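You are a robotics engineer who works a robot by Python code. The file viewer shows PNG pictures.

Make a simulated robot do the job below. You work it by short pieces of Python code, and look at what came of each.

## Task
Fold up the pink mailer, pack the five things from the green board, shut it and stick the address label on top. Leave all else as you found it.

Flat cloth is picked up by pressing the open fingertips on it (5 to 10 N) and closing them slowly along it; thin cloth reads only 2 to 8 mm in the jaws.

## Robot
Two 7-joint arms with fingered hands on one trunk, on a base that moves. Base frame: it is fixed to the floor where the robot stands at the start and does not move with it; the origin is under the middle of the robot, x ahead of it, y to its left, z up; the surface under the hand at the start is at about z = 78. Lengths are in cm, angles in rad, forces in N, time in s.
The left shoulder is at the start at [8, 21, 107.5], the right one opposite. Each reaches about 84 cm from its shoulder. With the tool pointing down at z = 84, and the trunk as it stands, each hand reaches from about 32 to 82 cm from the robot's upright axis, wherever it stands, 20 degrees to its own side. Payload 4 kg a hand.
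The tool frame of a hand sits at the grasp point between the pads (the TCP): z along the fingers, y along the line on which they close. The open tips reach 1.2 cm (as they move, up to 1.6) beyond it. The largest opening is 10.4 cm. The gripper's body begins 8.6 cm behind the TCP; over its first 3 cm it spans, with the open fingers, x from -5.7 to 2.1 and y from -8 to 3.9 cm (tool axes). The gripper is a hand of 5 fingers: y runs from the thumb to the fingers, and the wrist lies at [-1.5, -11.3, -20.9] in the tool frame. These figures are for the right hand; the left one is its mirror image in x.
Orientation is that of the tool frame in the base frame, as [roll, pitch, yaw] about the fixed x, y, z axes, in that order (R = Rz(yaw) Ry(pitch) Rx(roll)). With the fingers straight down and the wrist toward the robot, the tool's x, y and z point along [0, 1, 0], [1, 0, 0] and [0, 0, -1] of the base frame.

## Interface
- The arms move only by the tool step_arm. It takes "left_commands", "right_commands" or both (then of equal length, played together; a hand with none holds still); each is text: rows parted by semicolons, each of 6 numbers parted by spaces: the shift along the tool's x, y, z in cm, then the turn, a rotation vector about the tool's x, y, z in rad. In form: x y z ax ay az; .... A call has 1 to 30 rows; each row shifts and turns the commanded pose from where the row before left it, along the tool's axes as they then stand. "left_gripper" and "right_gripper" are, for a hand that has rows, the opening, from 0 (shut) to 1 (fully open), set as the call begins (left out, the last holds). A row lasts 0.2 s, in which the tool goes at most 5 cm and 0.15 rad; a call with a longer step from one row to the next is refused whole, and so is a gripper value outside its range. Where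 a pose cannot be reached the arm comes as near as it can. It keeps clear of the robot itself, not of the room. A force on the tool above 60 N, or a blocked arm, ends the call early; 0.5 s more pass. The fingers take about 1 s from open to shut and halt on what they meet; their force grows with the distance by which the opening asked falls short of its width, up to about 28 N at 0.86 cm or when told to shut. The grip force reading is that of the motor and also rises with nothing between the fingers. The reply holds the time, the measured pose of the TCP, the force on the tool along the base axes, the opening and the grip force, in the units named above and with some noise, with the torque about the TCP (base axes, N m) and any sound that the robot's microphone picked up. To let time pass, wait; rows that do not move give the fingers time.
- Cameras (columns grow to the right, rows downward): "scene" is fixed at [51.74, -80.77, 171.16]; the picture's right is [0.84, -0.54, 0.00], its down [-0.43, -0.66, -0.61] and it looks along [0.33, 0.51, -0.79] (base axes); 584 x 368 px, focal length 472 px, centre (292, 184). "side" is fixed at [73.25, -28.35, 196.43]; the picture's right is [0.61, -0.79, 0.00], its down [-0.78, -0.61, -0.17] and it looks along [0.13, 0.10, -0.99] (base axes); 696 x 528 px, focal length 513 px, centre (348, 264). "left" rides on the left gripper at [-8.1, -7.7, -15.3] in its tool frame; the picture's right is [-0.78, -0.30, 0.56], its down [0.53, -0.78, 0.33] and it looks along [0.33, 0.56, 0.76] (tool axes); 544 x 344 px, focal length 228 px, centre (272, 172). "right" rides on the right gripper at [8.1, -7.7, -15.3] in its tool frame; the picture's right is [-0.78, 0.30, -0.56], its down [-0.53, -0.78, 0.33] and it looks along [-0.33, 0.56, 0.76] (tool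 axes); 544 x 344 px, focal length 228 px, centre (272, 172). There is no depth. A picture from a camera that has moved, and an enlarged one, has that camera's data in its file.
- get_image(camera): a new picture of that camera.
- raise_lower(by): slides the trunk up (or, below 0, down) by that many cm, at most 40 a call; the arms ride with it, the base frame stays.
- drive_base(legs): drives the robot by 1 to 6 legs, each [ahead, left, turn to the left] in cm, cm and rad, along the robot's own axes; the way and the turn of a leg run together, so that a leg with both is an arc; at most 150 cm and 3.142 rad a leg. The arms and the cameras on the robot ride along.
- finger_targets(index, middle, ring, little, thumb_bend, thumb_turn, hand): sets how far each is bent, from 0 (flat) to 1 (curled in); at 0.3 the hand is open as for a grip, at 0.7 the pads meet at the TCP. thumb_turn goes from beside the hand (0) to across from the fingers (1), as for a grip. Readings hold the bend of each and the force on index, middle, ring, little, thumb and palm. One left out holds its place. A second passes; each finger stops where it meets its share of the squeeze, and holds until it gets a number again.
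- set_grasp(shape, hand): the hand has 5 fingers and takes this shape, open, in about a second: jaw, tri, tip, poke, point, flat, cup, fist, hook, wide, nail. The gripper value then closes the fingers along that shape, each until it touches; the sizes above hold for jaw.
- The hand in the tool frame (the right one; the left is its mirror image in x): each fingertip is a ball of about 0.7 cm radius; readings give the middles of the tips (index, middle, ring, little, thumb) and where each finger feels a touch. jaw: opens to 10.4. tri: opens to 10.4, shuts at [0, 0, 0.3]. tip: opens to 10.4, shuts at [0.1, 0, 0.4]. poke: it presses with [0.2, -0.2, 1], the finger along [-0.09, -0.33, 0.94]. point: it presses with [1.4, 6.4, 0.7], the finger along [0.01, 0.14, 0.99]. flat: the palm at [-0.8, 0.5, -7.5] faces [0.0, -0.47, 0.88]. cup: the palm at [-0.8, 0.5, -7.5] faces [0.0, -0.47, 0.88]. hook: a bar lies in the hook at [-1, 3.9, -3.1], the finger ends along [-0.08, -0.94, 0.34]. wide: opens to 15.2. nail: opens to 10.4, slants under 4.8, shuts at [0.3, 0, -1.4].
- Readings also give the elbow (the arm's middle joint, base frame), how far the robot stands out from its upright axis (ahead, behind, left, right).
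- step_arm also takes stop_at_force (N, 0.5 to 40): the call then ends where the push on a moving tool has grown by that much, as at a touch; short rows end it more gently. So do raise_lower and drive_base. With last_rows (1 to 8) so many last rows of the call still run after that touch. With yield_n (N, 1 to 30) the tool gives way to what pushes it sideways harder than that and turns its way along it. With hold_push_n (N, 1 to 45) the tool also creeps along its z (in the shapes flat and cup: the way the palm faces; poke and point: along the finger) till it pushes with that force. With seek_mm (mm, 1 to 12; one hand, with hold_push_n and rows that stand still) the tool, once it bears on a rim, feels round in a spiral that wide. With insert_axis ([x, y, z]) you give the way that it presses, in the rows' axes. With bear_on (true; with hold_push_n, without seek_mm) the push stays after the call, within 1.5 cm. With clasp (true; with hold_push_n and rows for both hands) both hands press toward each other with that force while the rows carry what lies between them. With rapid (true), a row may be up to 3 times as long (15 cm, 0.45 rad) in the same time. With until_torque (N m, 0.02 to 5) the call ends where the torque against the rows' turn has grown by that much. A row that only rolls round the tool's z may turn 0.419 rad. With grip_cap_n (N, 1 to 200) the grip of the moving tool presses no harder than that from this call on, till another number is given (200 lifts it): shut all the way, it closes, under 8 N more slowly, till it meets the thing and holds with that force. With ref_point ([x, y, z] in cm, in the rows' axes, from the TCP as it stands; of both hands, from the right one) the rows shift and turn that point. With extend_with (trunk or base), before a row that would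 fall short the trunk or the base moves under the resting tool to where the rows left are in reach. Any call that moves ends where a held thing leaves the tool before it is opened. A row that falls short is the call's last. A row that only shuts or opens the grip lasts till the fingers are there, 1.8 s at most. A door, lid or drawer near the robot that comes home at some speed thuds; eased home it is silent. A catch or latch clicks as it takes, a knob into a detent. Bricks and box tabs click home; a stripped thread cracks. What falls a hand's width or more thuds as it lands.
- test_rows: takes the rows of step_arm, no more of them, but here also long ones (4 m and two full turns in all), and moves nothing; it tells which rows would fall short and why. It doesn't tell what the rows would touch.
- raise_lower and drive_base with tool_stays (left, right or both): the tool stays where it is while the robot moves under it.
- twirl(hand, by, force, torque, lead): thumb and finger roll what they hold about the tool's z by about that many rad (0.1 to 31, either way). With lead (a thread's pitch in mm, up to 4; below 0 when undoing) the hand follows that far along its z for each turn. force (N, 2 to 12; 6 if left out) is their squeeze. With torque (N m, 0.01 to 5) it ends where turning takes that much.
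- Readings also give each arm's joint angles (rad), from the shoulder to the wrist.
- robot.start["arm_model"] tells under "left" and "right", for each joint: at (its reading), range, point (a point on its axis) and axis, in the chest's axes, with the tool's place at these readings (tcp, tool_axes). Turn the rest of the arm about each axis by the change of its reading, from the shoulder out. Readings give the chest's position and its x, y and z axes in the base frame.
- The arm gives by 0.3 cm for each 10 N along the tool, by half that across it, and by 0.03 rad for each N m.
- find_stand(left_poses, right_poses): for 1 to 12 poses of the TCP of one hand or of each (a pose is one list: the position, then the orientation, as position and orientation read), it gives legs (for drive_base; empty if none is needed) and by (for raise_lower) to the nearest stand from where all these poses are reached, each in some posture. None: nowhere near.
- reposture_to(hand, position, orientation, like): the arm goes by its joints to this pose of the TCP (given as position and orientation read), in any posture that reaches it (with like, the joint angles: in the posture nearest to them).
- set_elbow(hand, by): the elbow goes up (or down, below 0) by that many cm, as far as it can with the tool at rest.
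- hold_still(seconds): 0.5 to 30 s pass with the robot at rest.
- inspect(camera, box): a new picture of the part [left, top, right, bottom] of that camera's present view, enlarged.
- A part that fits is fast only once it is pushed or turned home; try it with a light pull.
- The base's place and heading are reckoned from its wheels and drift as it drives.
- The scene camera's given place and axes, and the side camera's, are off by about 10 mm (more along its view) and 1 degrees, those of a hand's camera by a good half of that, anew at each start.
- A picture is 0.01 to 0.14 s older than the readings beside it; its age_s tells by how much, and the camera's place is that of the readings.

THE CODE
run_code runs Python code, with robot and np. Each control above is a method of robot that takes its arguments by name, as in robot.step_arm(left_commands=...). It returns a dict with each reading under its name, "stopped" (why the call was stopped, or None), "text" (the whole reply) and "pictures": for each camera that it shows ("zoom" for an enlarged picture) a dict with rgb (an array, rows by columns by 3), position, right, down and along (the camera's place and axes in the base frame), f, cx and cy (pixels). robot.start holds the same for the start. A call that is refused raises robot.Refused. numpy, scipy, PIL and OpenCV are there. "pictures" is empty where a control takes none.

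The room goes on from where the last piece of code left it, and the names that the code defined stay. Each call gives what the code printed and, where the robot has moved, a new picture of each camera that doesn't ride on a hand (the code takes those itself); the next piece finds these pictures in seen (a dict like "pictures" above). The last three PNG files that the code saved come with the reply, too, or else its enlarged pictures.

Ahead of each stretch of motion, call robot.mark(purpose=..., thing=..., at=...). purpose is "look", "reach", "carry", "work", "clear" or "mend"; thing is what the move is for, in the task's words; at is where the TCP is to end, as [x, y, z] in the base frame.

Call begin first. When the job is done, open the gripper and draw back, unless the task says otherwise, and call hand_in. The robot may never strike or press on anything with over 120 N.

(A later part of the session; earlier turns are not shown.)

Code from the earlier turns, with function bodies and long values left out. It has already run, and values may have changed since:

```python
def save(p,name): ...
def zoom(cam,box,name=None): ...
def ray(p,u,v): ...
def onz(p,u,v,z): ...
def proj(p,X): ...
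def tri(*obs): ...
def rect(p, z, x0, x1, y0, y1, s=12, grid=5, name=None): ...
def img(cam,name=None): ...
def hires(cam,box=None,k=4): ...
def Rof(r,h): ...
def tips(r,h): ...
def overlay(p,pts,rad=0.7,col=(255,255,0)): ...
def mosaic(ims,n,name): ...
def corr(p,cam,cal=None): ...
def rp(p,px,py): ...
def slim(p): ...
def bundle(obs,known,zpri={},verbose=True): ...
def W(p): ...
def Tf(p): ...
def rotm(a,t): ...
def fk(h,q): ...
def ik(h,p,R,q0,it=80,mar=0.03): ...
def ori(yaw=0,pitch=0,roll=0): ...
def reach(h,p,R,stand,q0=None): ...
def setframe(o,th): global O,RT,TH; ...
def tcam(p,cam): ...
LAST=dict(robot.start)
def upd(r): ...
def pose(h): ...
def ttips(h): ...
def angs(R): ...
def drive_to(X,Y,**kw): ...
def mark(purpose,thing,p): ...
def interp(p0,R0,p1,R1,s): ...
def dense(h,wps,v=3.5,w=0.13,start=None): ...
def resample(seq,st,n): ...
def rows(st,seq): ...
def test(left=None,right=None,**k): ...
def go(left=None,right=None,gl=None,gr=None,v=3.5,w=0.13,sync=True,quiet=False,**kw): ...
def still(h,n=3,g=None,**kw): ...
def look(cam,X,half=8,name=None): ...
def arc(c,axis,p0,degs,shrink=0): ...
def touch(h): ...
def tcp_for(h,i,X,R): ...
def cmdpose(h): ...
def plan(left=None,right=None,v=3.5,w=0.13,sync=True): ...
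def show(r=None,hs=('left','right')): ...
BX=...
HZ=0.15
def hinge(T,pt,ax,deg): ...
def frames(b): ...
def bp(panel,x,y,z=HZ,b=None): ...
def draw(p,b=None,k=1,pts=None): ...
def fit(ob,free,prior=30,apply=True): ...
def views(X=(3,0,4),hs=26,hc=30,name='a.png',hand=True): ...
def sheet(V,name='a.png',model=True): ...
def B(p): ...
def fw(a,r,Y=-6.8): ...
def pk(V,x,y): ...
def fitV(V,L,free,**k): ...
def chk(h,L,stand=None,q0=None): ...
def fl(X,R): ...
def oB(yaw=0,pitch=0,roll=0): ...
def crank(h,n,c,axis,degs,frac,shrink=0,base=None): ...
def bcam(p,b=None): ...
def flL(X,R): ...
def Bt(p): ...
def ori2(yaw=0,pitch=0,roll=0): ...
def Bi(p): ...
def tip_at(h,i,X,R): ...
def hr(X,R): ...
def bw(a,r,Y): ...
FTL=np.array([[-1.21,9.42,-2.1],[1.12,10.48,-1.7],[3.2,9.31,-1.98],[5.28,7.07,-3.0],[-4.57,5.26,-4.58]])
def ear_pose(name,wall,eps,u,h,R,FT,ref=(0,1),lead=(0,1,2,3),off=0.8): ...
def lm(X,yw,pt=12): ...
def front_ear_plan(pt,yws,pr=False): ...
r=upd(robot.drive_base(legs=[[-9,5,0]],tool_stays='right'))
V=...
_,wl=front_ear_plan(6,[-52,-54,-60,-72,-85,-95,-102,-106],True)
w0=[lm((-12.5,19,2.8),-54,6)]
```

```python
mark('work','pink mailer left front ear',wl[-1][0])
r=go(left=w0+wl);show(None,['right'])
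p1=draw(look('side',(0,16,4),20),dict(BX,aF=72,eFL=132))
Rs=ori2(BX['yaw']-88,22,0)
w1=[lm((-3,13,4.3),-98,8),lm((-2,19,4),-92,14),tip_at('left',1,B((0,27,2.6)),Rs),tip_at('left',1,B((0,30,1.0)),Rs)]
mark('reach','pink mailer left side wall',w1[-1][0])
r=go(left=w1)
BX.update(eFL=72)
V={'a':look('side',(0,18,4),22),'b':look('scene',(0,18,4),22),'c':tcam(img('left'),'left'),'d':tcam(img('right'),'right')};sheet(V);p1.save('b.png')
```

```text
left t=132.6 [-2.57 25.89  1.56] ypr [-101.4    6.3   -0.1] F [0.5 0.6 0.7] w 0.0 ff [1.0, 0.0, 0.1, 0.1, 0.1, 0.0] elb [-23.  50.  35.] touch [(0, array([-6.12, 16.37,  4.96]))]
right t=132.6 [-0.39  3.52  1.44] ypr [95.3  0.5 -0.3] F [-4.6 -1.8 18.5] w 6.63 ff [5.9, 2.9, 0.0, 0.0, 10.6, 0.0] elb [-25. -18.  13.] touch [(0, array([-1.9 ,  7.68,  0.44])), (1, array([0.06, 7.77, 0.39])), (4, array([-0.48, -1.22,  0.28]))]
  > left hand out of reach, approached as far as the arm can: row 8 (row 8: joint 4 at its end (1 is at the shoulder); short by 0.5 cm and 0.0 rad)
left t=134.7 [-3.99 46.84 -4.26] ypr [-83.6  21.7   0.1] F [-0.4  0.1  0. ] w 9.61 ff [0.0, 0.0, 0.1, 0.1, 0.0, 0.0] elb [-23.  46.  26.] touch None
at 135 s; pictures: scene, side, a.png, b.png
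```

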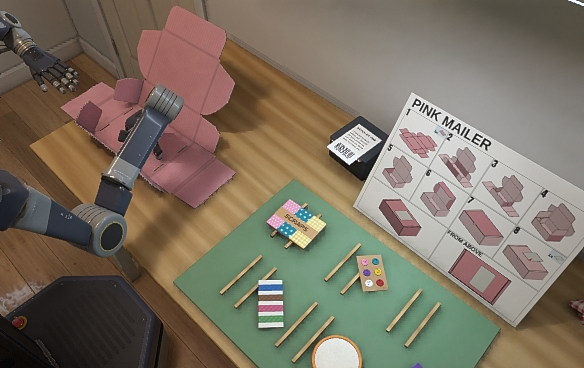

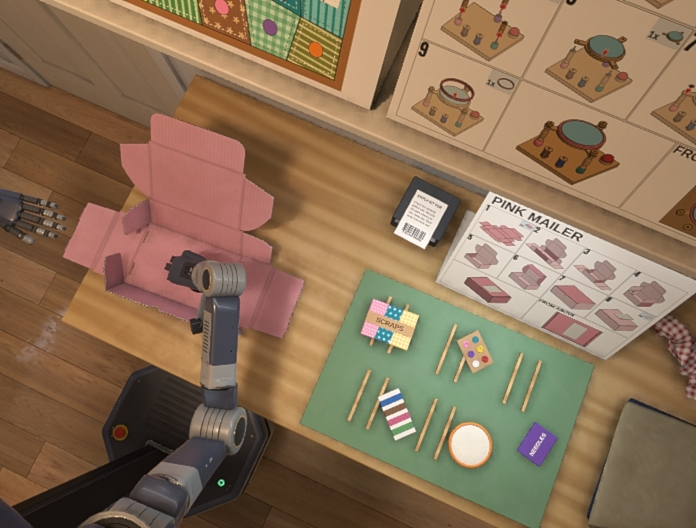

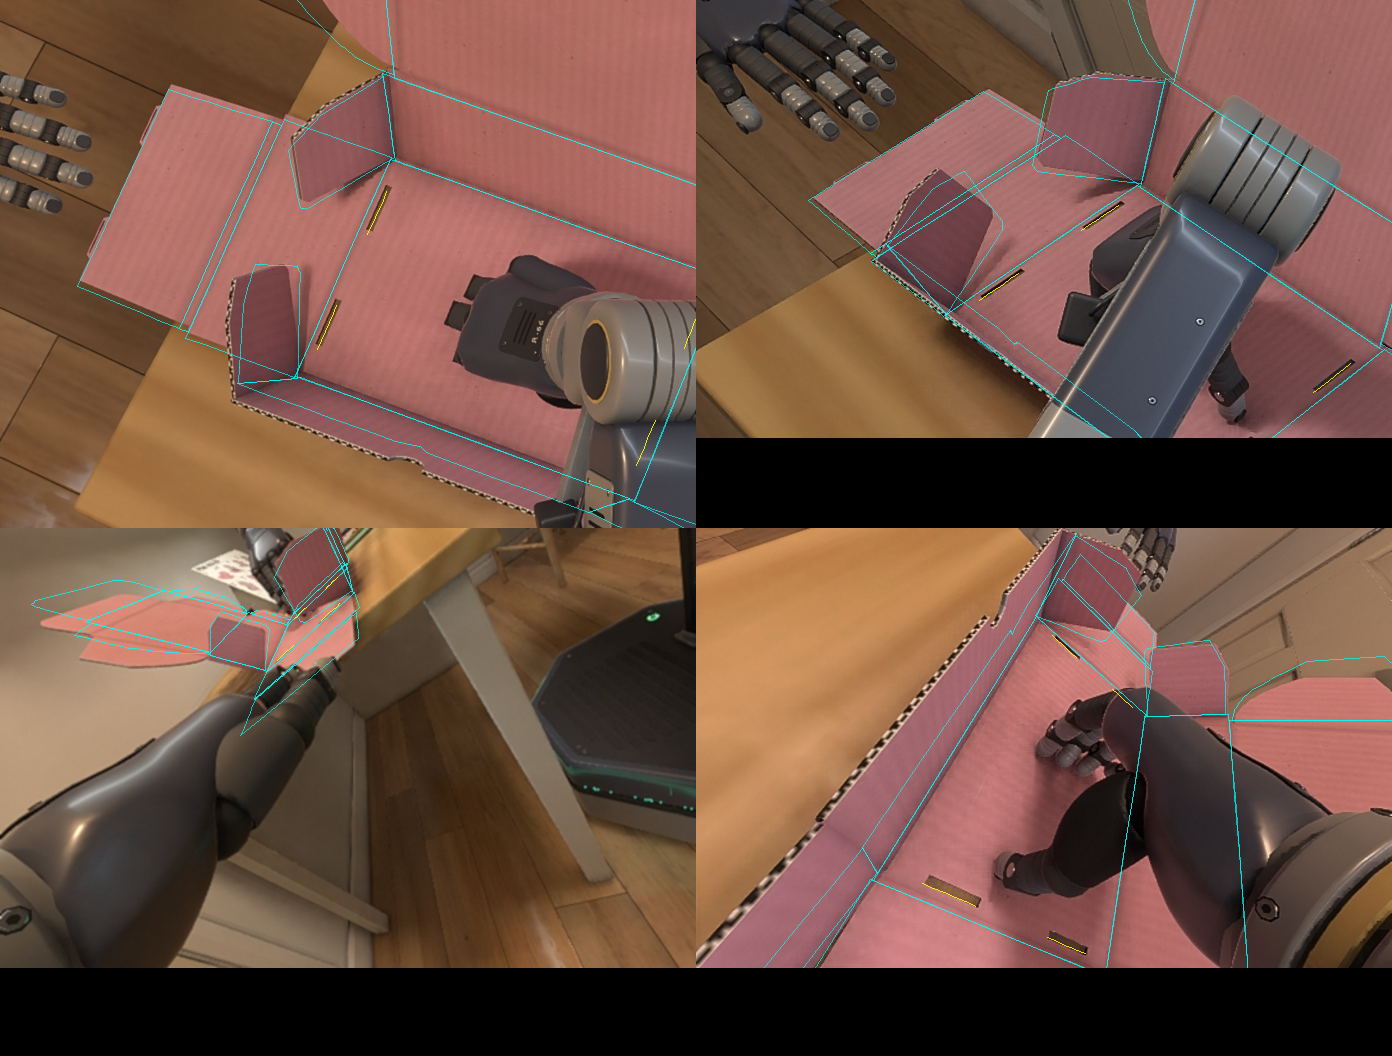

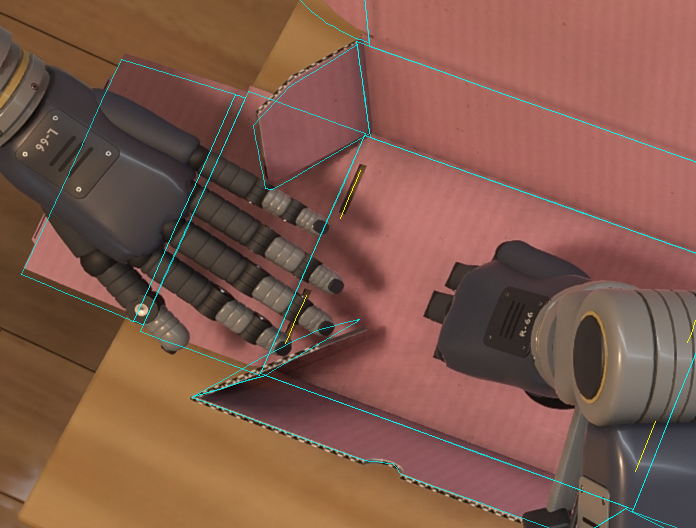

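```python
BX.update(aF=72,eFL=70,lid=-6,wL=0)
print(LAST['left_bend'])
mark('reach','pink mailer left side wall',pose('left')[0])
r=upd(robot.finger_targets(hand='left',thumb_turn=0.35));print(r['left_bend'],r['left_fingertips'])
FC=np.array(r['left_fingertips']);Rf=ori2(0,28,0);print((FC-FC[4])@Rf.T)
V={'a':look('side',pose('left')[0]+[0,-2,4],16),'b':look('scene',pose('left')[0]+[0,-2,4],16),'c':tcam(img('left'),'left')};sheet(V)
```

```text
[0.0, 0.0, 0.0, 0.0, 0.7, 0.0]
[0.0, 0.0, 0.0, 0.0, 0.32, 0.3] [[-1.19, 9.58, -2.45], [1.11, 10.61, -1.87], [3.28, 9.71, -2.38], [5.48, 7.56, -3.55], [-3.67, 5.19, -3.75]]
[[4.49 2.48 0.91]
 [5.67 4.78 0.88]
 [4.63 6.95 0.91]
 [2.19 9.15 0.94]
 [0.   0.   0.  ]]
at 136 s; pictures: scene, side, a.png
```

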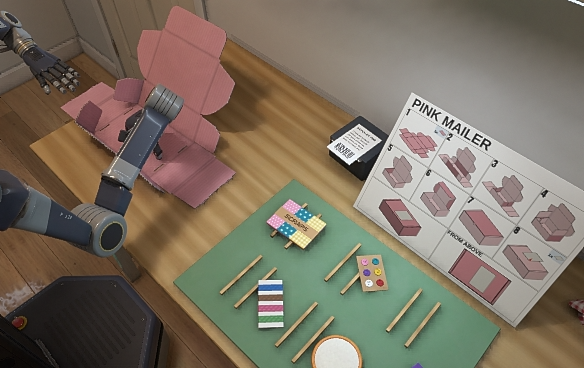

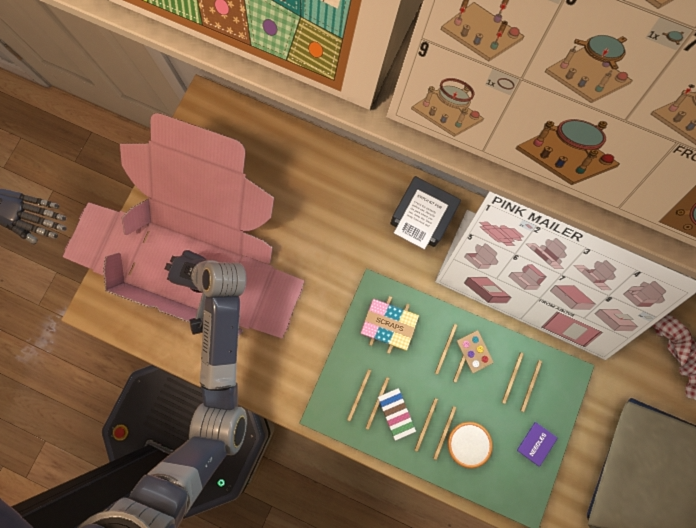

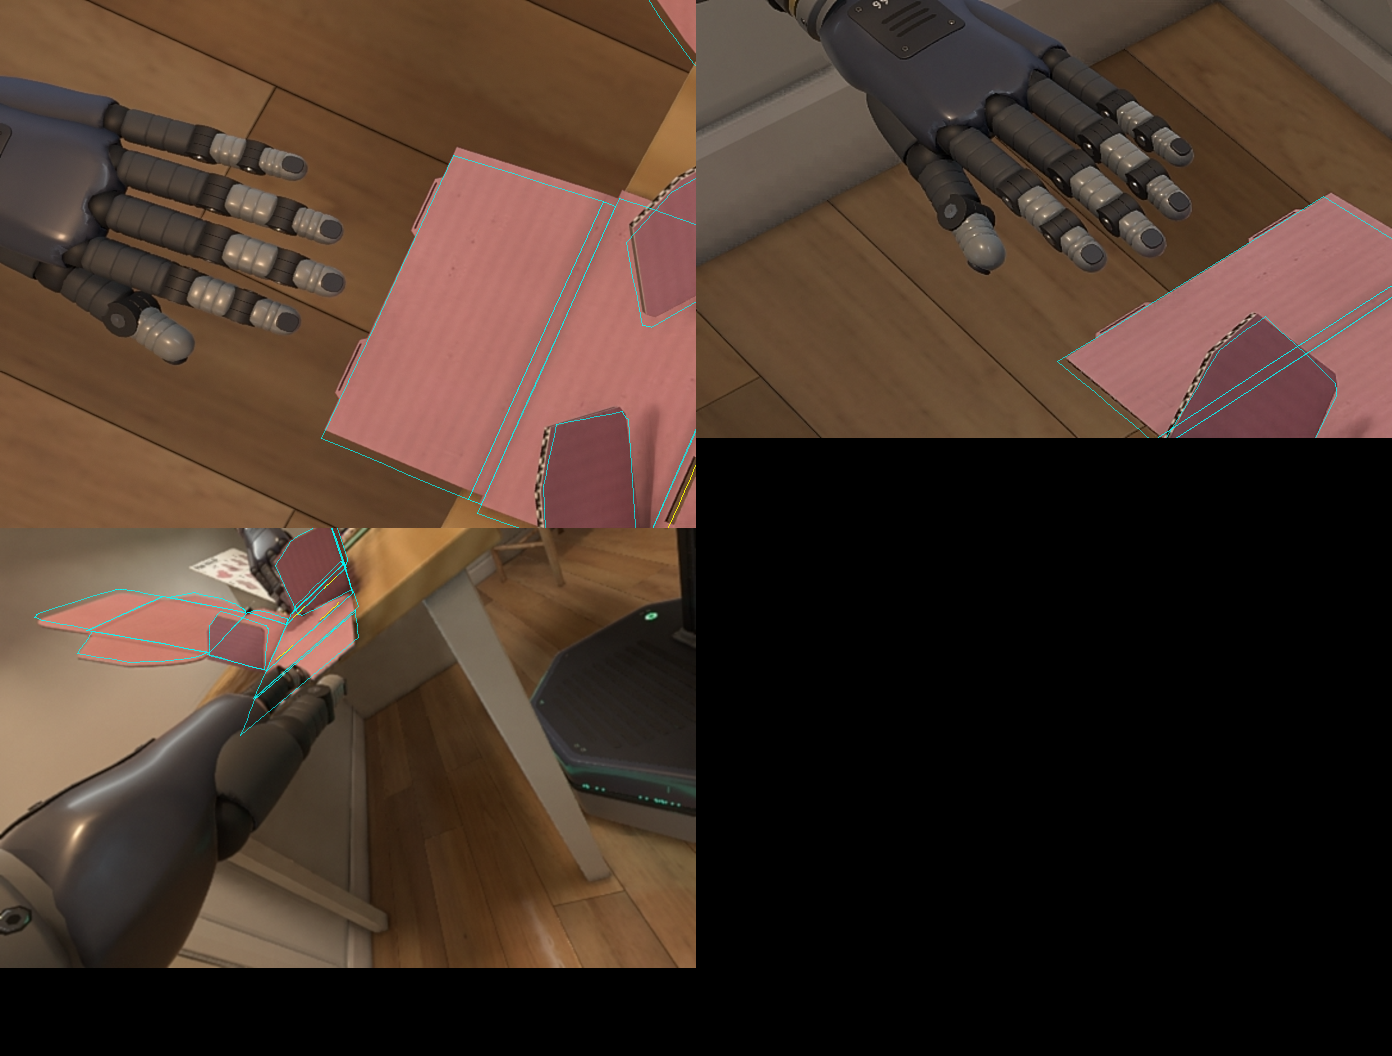

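```python
r=upd(robot.finger_targets(hand='left',thumb_turn=0.6));print(r['left_bend'],r['left_fingertips'])
FC=np.array(r['left_fingertips']);print((FC-FC[4])@Rf.T)
BX.update(x=0.8,y=8.05,yaw=4.2)
V={'a':look('side',pose('left')[0]+[0,-2,4],16),'b':look('scene',pose('left')[0]+[0,-2,4],16),'c':tcam(img('left'),'left'),'d':look('right',pose('left')[0]+[0,-2,4],16)};sheet(V)
```

```text
[0.0, 0.0, 0.0, 0.0, 0.32, 0.23] [[-1.19, 9.58, -2.45], [1.11, 10.61, -1.87], [3.28, 9.71, -2.38], [5.48, 7.56, -3.55], [-3.47, 5.07, -3.48]]
[[4.47 2.28 1.21]
 [5.65 4.58 1.18]
 [4.61 6.75 1.21]
 [2.17 8.95 1.23]
 [0.   0.   0.  ]]
at 137 s; pictures: scene, side, a.png
```

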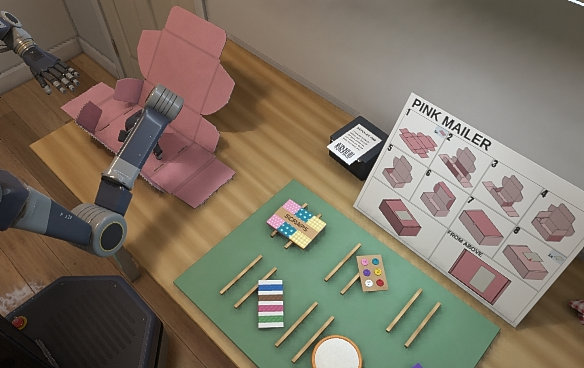

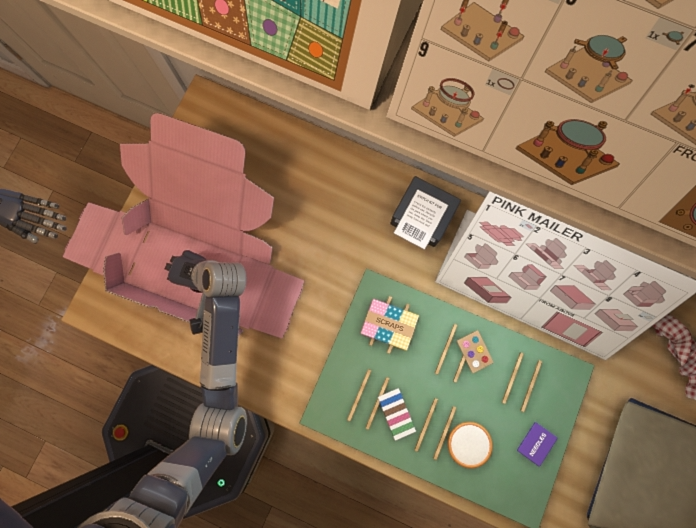

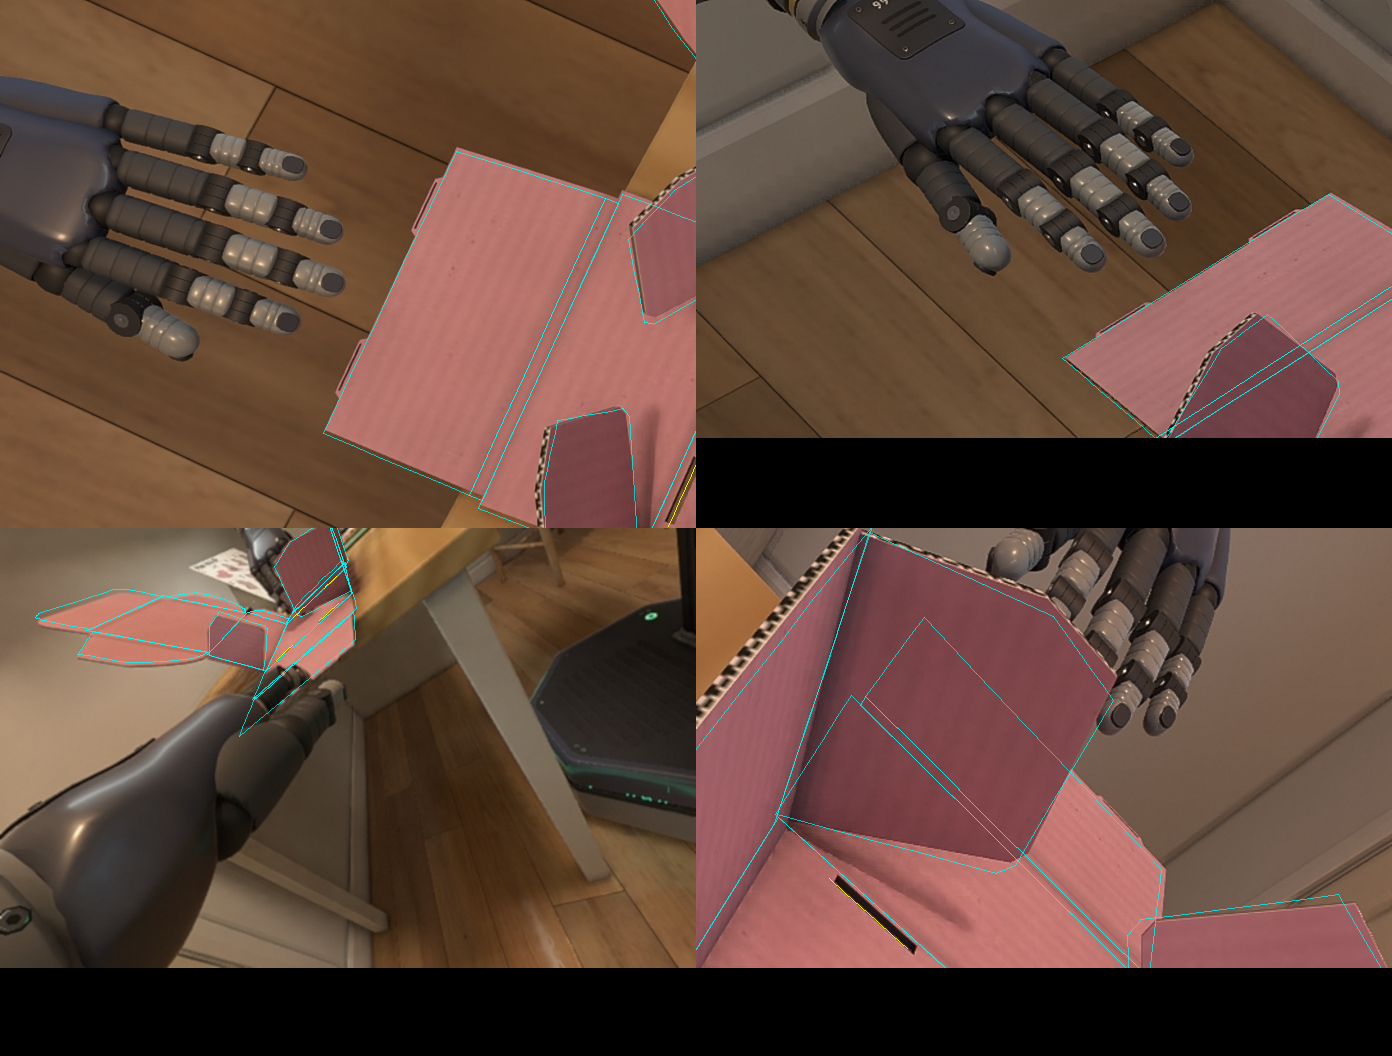

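```python
def side_pt(S,sig,s,off,X,alpha=0):
    """point at s from the base crease along outer wall (+flap bent by alpha beyond 8.08), off outward of the mid-plane"""
    sg=np.radians(sig);d=np.array([np.cos(sg),np.sin(sg)]);q=np.array([11.9,HZ])
    if s>8.08: q=q+d*8.08;s-=8.08;sg+=np.radians(alpha);d=np.array([np.cos(sg),np.sin(sg)])
    q=q+d*s+off*np.array([d[1],-d[0]])
    return B([X,q[0]*(1 if S=='L' else -1),q[1]])
Rc=ori2(BX['yaw']-90,28,40);print(((FC-FC[4])@Rc.T@frames(BX)['base'][:3,:3]).round(2))
def th(X,R=None):
    R=Rc if R is None else R
    return (np.array(X)-R@FC[4],R)
wl=[th(B((-2,29.6,-0.85))),th(B((-2,27.0,-0.85)))+(1.3,)]+[th(side_pt('L',sg,14.9,0.85,-2,al))+(3,) for sg,al in[(3,3),(10,7),(20,8),(31,8),(42,7),(53,7),(64,6),(74,6),(82,6),(88,6)]]
test(left=wl)
mark('work','pink mailer left side wall',wl[-1][0])
r=go(left=wl);show(None,['right'])
BX.update(sL=88,tL=3,uL=3,eFL=88,eBL=88)
V={'a':look('side',(0,18,6),22),'b':look('scene',(0,18,8),22),'c':tcam(img('left'),'left'),'d':tcam(img('right'),'right')};sheet(V);print(Bi(ttips('left')))
```

```text
[[ 0.97 -4.47  2.39]
 [ 2.75 -5.65  3.85]
 [ 4.39 -4.61  5.26]
 [ 6.06 -2.17  6.7 ]
 [ 0.    0.    0.  ]]
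every row is in reach
left fingertips at the last pose, as now bent (base frame): [[62.1, 21.3, 95.4], [64.1, 20.7, 96.8], [65.4, 22.2, 98.3], [66.2, 25.0, 99.7], [59.9, 25.3, 93.0]]
left t=141.3 [ 3.94 23.54 13.14] ypr [-104.6   21.3   43.7] F [ 0.4  1.4 -0.9] w 3.58 ff [0.0, 0.1, 0.0, 0.0, 0.8, 0.0] elb [-34.  49.  23.] touch [(4, array([-1.4 , 19.52, 14.95]))]
right t=141.3 [-0.37  3.52  1.43] ypr [95.3  0.3 -0.4] F [-4.3 -1.  19.5] w 6.64 ff [5.3, 3.0, 0.1, 0.0, 11.2, 0.1] elb [-24. -18.  13.] touch [(0, array([-1.89,  7.83,  0.32])), (1, array([0.13, 7.75, 0.3 ])), (4, array([-0.41, -1.32,  0.25]))]
[[-0.92  7.92 17.51]
 [ 0.87  6.75 18.97]
 [ 2.51  7.79 20.38]
 [ 4.17 10.25 21.8 ]
 [-1.35 12.35 14.97]]
at 141 s; pictures: scene, side, a.png
```

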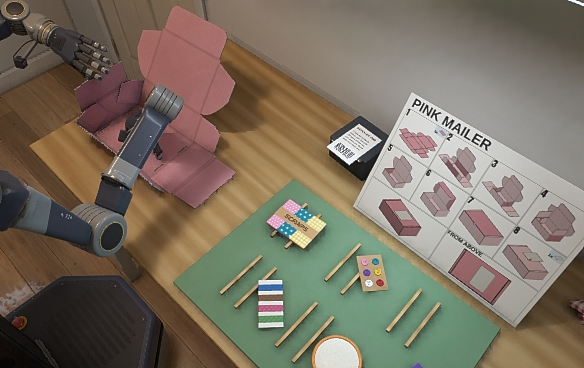

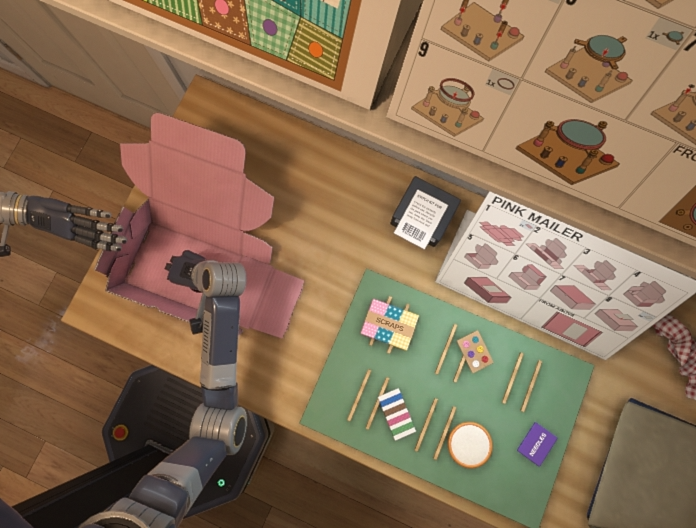

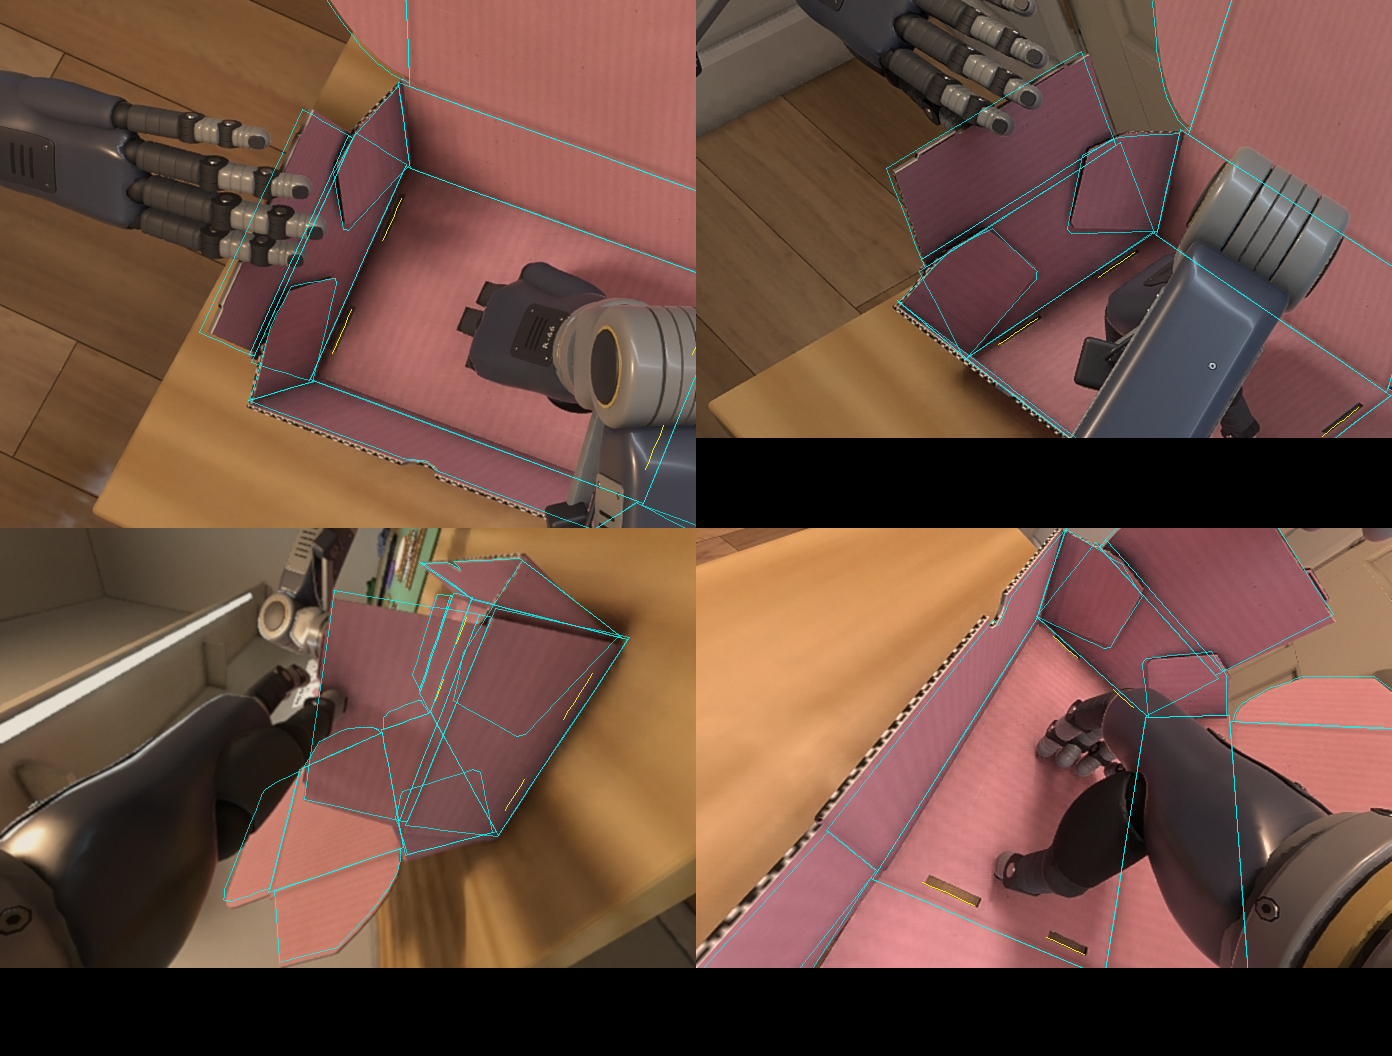

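```python
FC=np.array(LAST['left_fingertips']);dz=((FC[0]-FC[4])@Rc.T)[2];print(dz)
def press_pts(alphas,extra,dz):
    out=[]
    for al,ex in zip(alphas,extra):
        a=np.radians(al);ze=8.2+7.77*np.cos(a)+0.12*np.sin(a);z=ze+0.78-dz-ex;s=(z-8.2-0.83*np.sin(a))/np.cos(a);out.append((12.0-s*np.sin(a)+0.83*np.cos(a),z))
    return out
pp=press_pts([8,14,21,29,37,45,53],[0.1,0.3,0.3,0.25,0.2,0.15,0.1],dz);print(np.round(pp,2).tolist())
wl=[th(B((-1.4,y,z)))+(0.8,) for y,z in pp]
mark('work','pink mailer left inner wall',wl[-1][0])
r=go(left=wl,stop_at_force=22);show(None,['right'])
BX.update(sL=90,tL=27,uL=26,eFL=90,eBL=90)
V={'a':look('side',(0,18,6),18),'b':look('scene',(0,18,8),18),'c':tcam(img('left'),'left'),'d':tcam(img('right'),'right')};sheet(V);print(Bi(ttips('left')))
```

```text
2.517607852541807
[[12.01, 14.07], [11.48, 13.73], [10.87, 13.46], [10.25, 13.07], [9.77, 12.54], [9.48, 11.89], [9.49, 11.13]]
left t=143.9 [ 4.05 20.58  9.51] ypr [-104.7   21.5   43.2] F [-0.5 -1.6  7.1] w 3.62 ff [3.6, 0.0, 0.0, 0.1, 3.8, 0.0] elb [-34.  48.  21.] touch [(0, array([-0.99, 14.09, 14.11])), (4, array([-1.03, 16.7 , 11.17]))]
right t=143.9 [-0.38  3.51  1.44] ypr [95.3  0.5 -0.3] F [-3.7 -0.4 19.5] w 6.64 ff [4.5, 2.6, 0.0, 0.0, 11.7, 0.1] elb [-24. -18.  13.] touch [(0, array([-1.8 ,  7.84,  0.34])), (1, array([0.06, 7.75, 0.29])), (4, array([-0.59, -1.39,  0.34]))]
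[[-1.04  4.95 14.37]
 [ 0.77  3.8  15.37]
 [ 2.43  4.84 16.77]
 [ 4.12  7.29 18.18]
 [-1.45  9.27 11.96]]
at 144 s; pictures: scene, side, a.png
```

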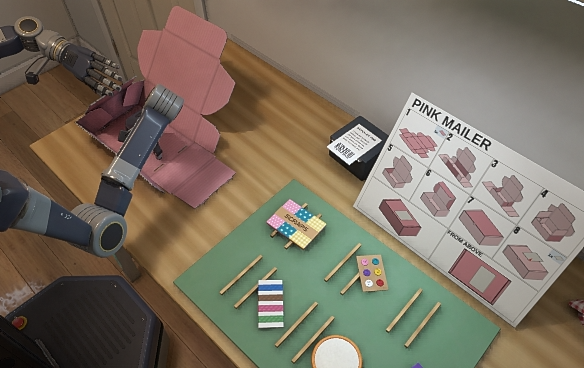

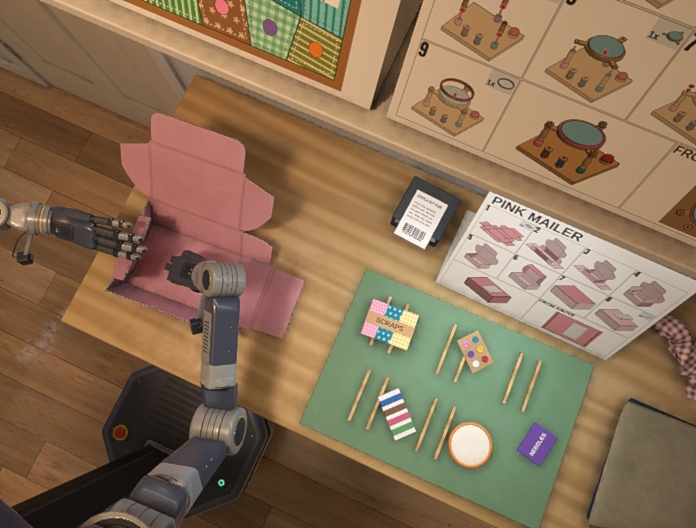

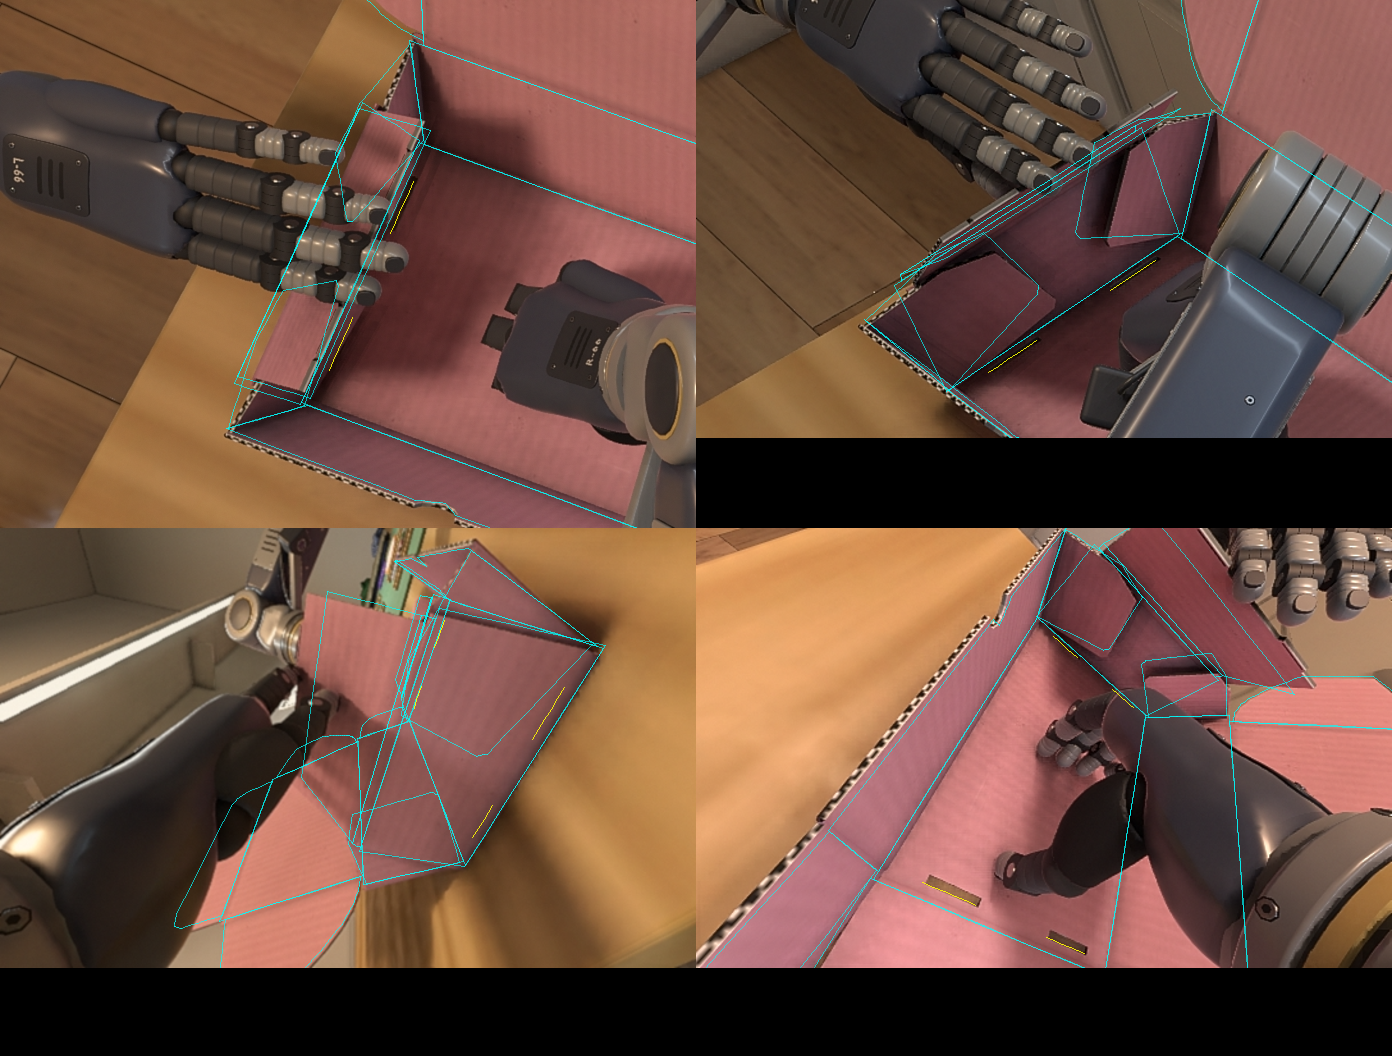

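```python
import inspect as _i
V=views(B((0,5,5)),name='a.png')
sheet(V,'a.png',model=False)
```

```text
at 144 s; pictures: a.png
```

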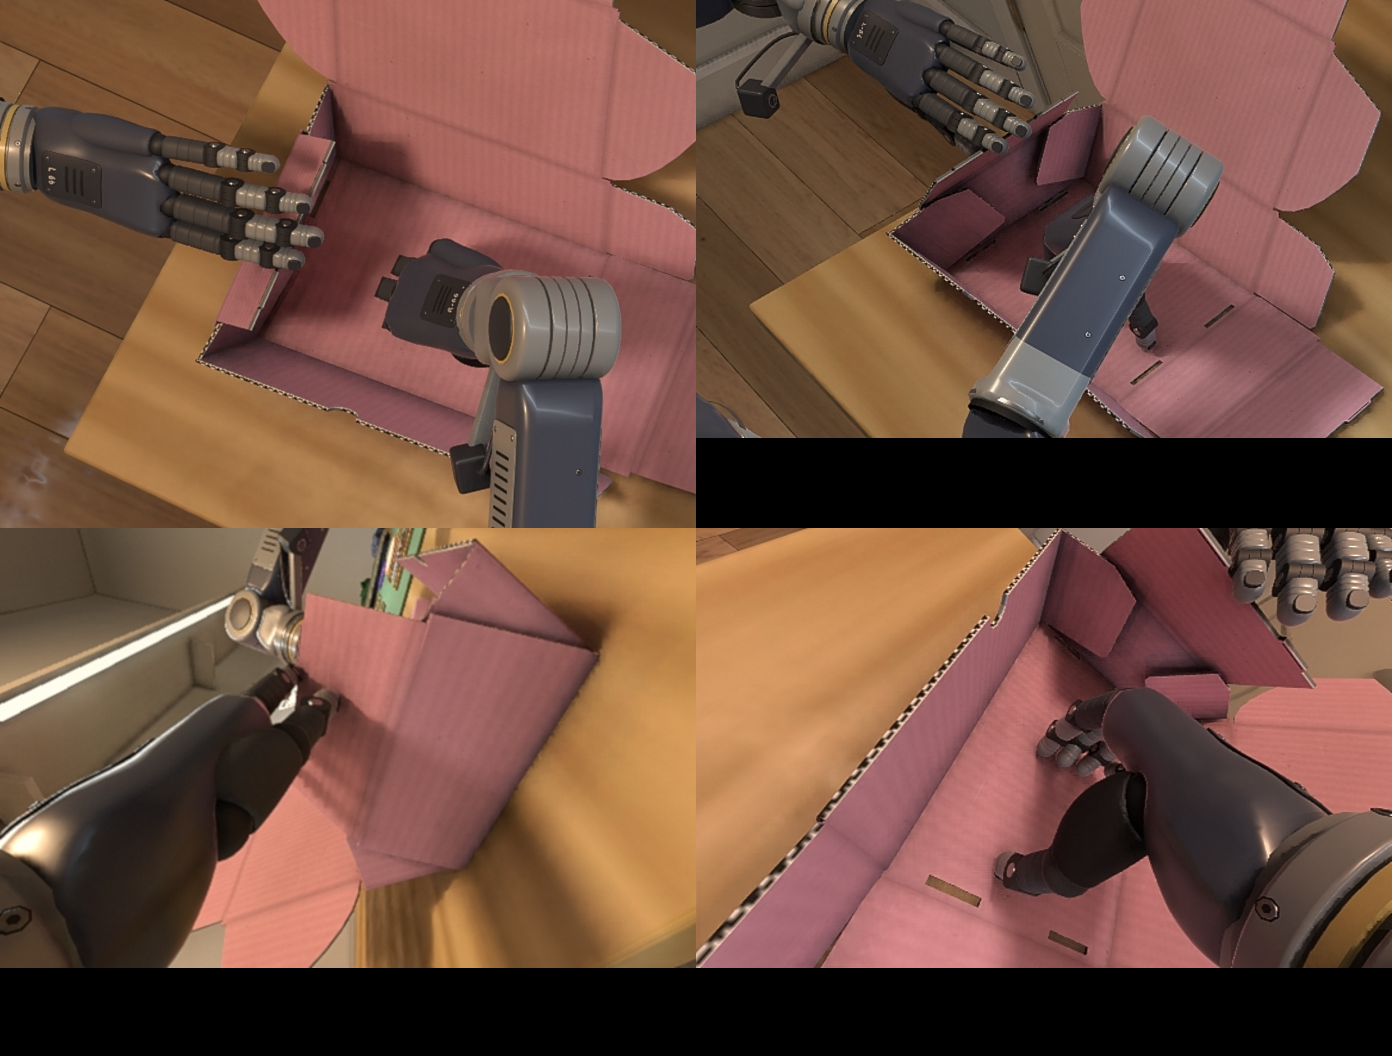

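```python
V={'side':look('side',B((0,10,6)),14),'scene':look('scene',B((0,10,6)),15),'right':look('right',B((0,10,6)),18),'left':look('left',B((0,12,6)),18)}
sheet(V,'a.png',model=False);sheet(V,'b.png',model=True)
```

```text
at 144 s; pictures: a.png, b.png
```

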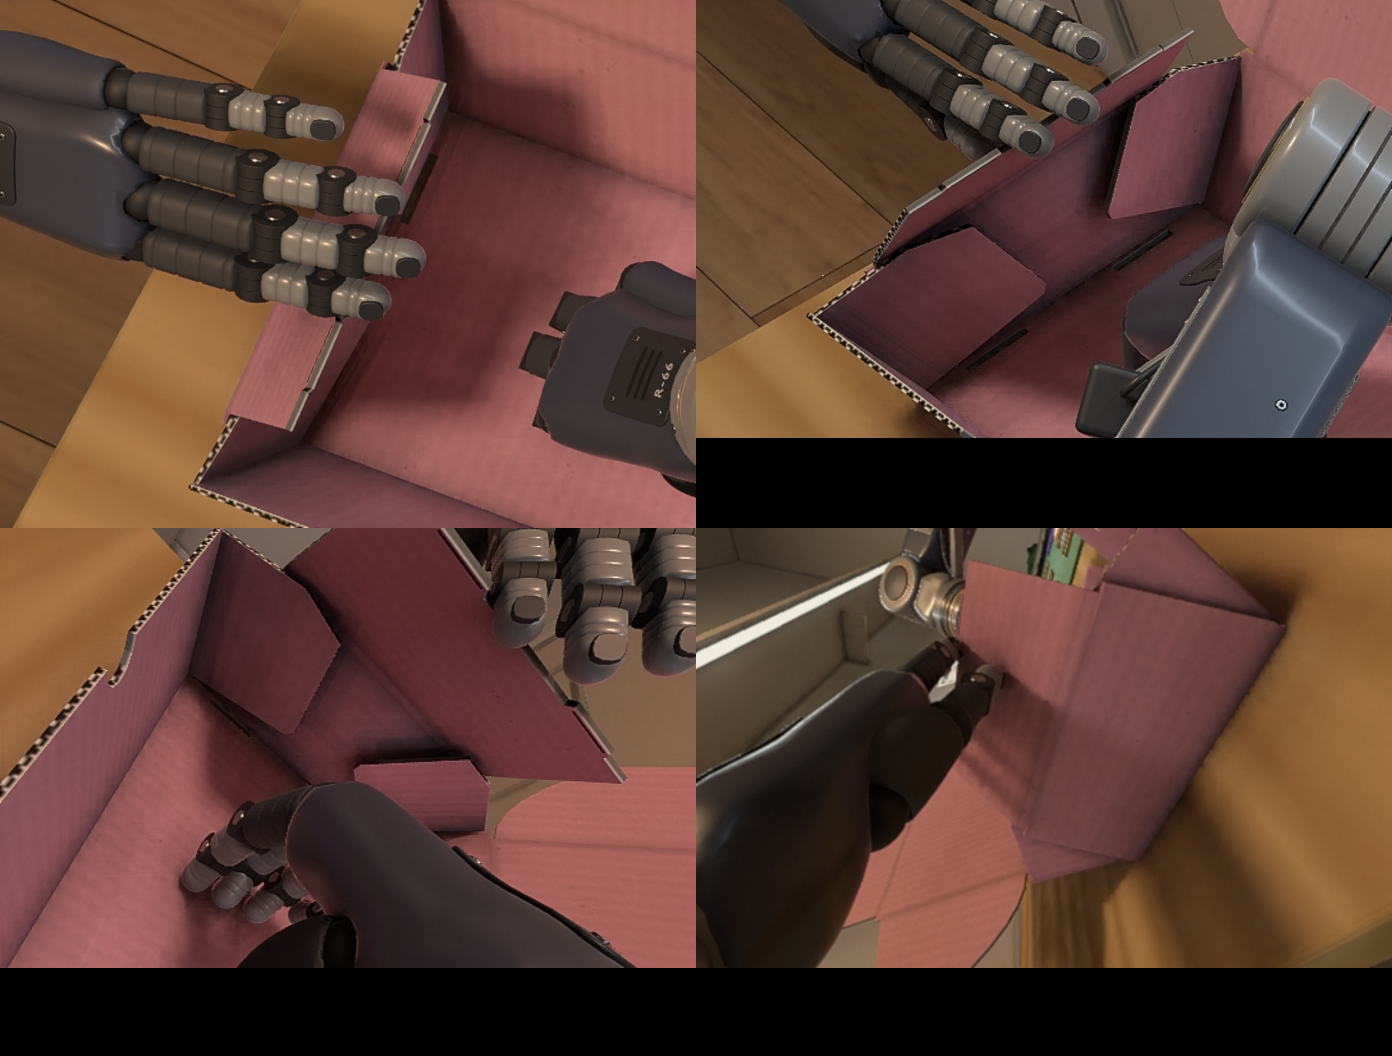

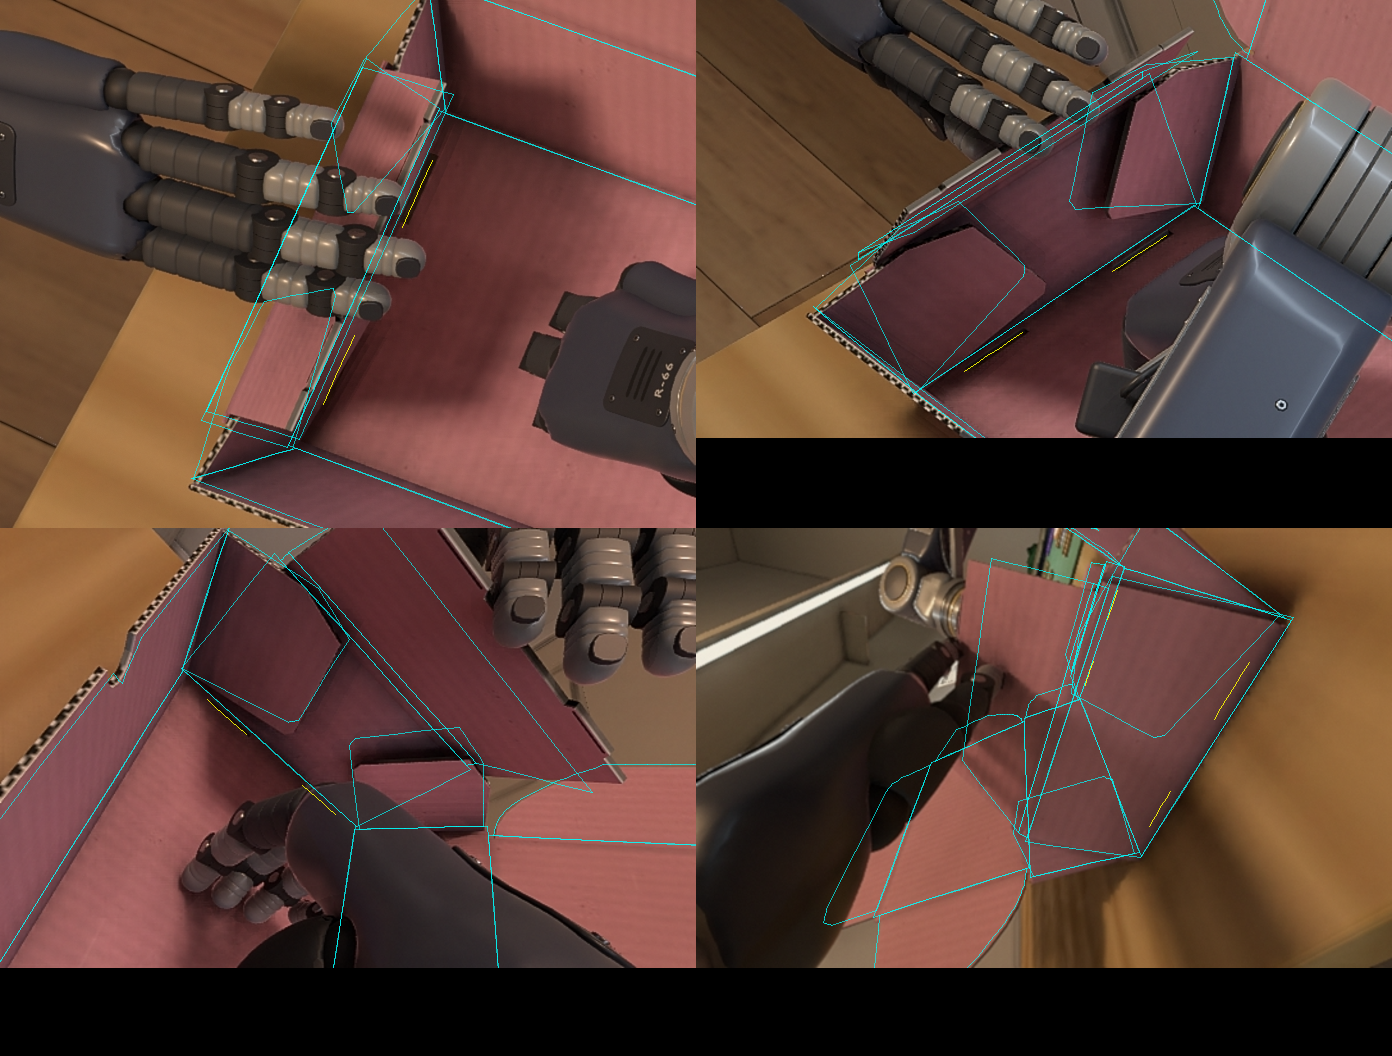

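```python
L=[(226,416,'sL',-7.82,19.65),(383,65,'sL',7.82,19.65),(293,430,'uL',-7.08,27.74),(445,84,'uL',7.08,27.74),(193,486,'front',-15.35,11.55),
(812,316,'front',-15.35,11.55),(1240,58,'back',15.45,11.55),(972,228,'eFL',-14.85,16.3),(1025,261,'eFL',-13.55,18.8),(1046,288,'eFL',-8.15,18.7),
(1170,72,'eBL',14.85,16.3),(1137,98,'eBL',13.55,18.8),(1110,217,'eBL',8.15,18.7),(907,212,'uL',-7.08,27.74),(1192,33,'uL',7.08,27.74),
(303,586,'eFL',-14.85,16.3),(341,644,'eFL',-13.55,18.8),(292,733,'eFL',-8.15,18.7),(357,768,'eBL',8.15,18.7),(470,762,'eBL',13.55,18.8),(489,783,'eBL',14.85,16.3),(624,780,'uL',7.08,27.74)]
fitV(V,L,['aF','aB','eFL','eBL','sL','tL','uL'])
sheet(V,'b.png',model=True)
for nm,sx in(('eFL',-1),('eBL',1)):
    print(nm,[Bi(bp(nm,sx*x,y)).round(2) for x,y in((15.2,11.55),(14.85,16.3),(13.55,18.8),(8.2,18.8))])
print([Bi(bp(*a)).round(2) for a in(('sL',0,19.65),('tL',0,20.3),('uL',0,27.74))])
print(Bi(ttips('left')).round(2));print(Bi(ttips('right')).round(2))
```

```text
{'aF': 69.49, 'aB': 53.44, 'eFL': 104.26, 'eBL': 106.31, 'sL': 96.6, 'tL': 27.19, 'uL': 8.2} res(mm) [ 5.1  1.7  2.8  1.7  1.4  2.2  2.9 28.4 26.9  1.   3.8  2.4  1.2  1.   0.4  2.4  1.4  2.8  1.2  0.8  3.1  0.7]
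eFL [array([-10.33,  11.55,   7.17]), array([-5.89, 10.38,  8.46]), array([-3.17,  9.76,  8.09]), array([-1.29,  9.76,  3.08])]
eBL [array([12.17, 11.55,  6.17]), array([ 8.3 , 10.22,  8.61]), array([5.6 , 9.51, 8.99]), array([2.41, 9.51, 4.7 ])]
[array([ 0.  , 11.01,  7.85]), array([-0.  , 10.65,  8.39]), array([ 0.  ,  5.67, 13.92])]
[[-1.04  4.95 14.37]
 [ 0.77  3.8  15.37]
 [ 2.43  4.84 16.77]
 [ 4.12  7.29 18.18]
 [-1.45  9.27 11.96]]
[[-2.28 -0.35  1.09]
 [-0.61 -0.27  1.2 ]
 [ 1.16 -0.1   1.54]
 [ 2.65  0.12  2.85]
 [-1.67 -8.77  1.18]]
at 144 s; pictures: b.png
```

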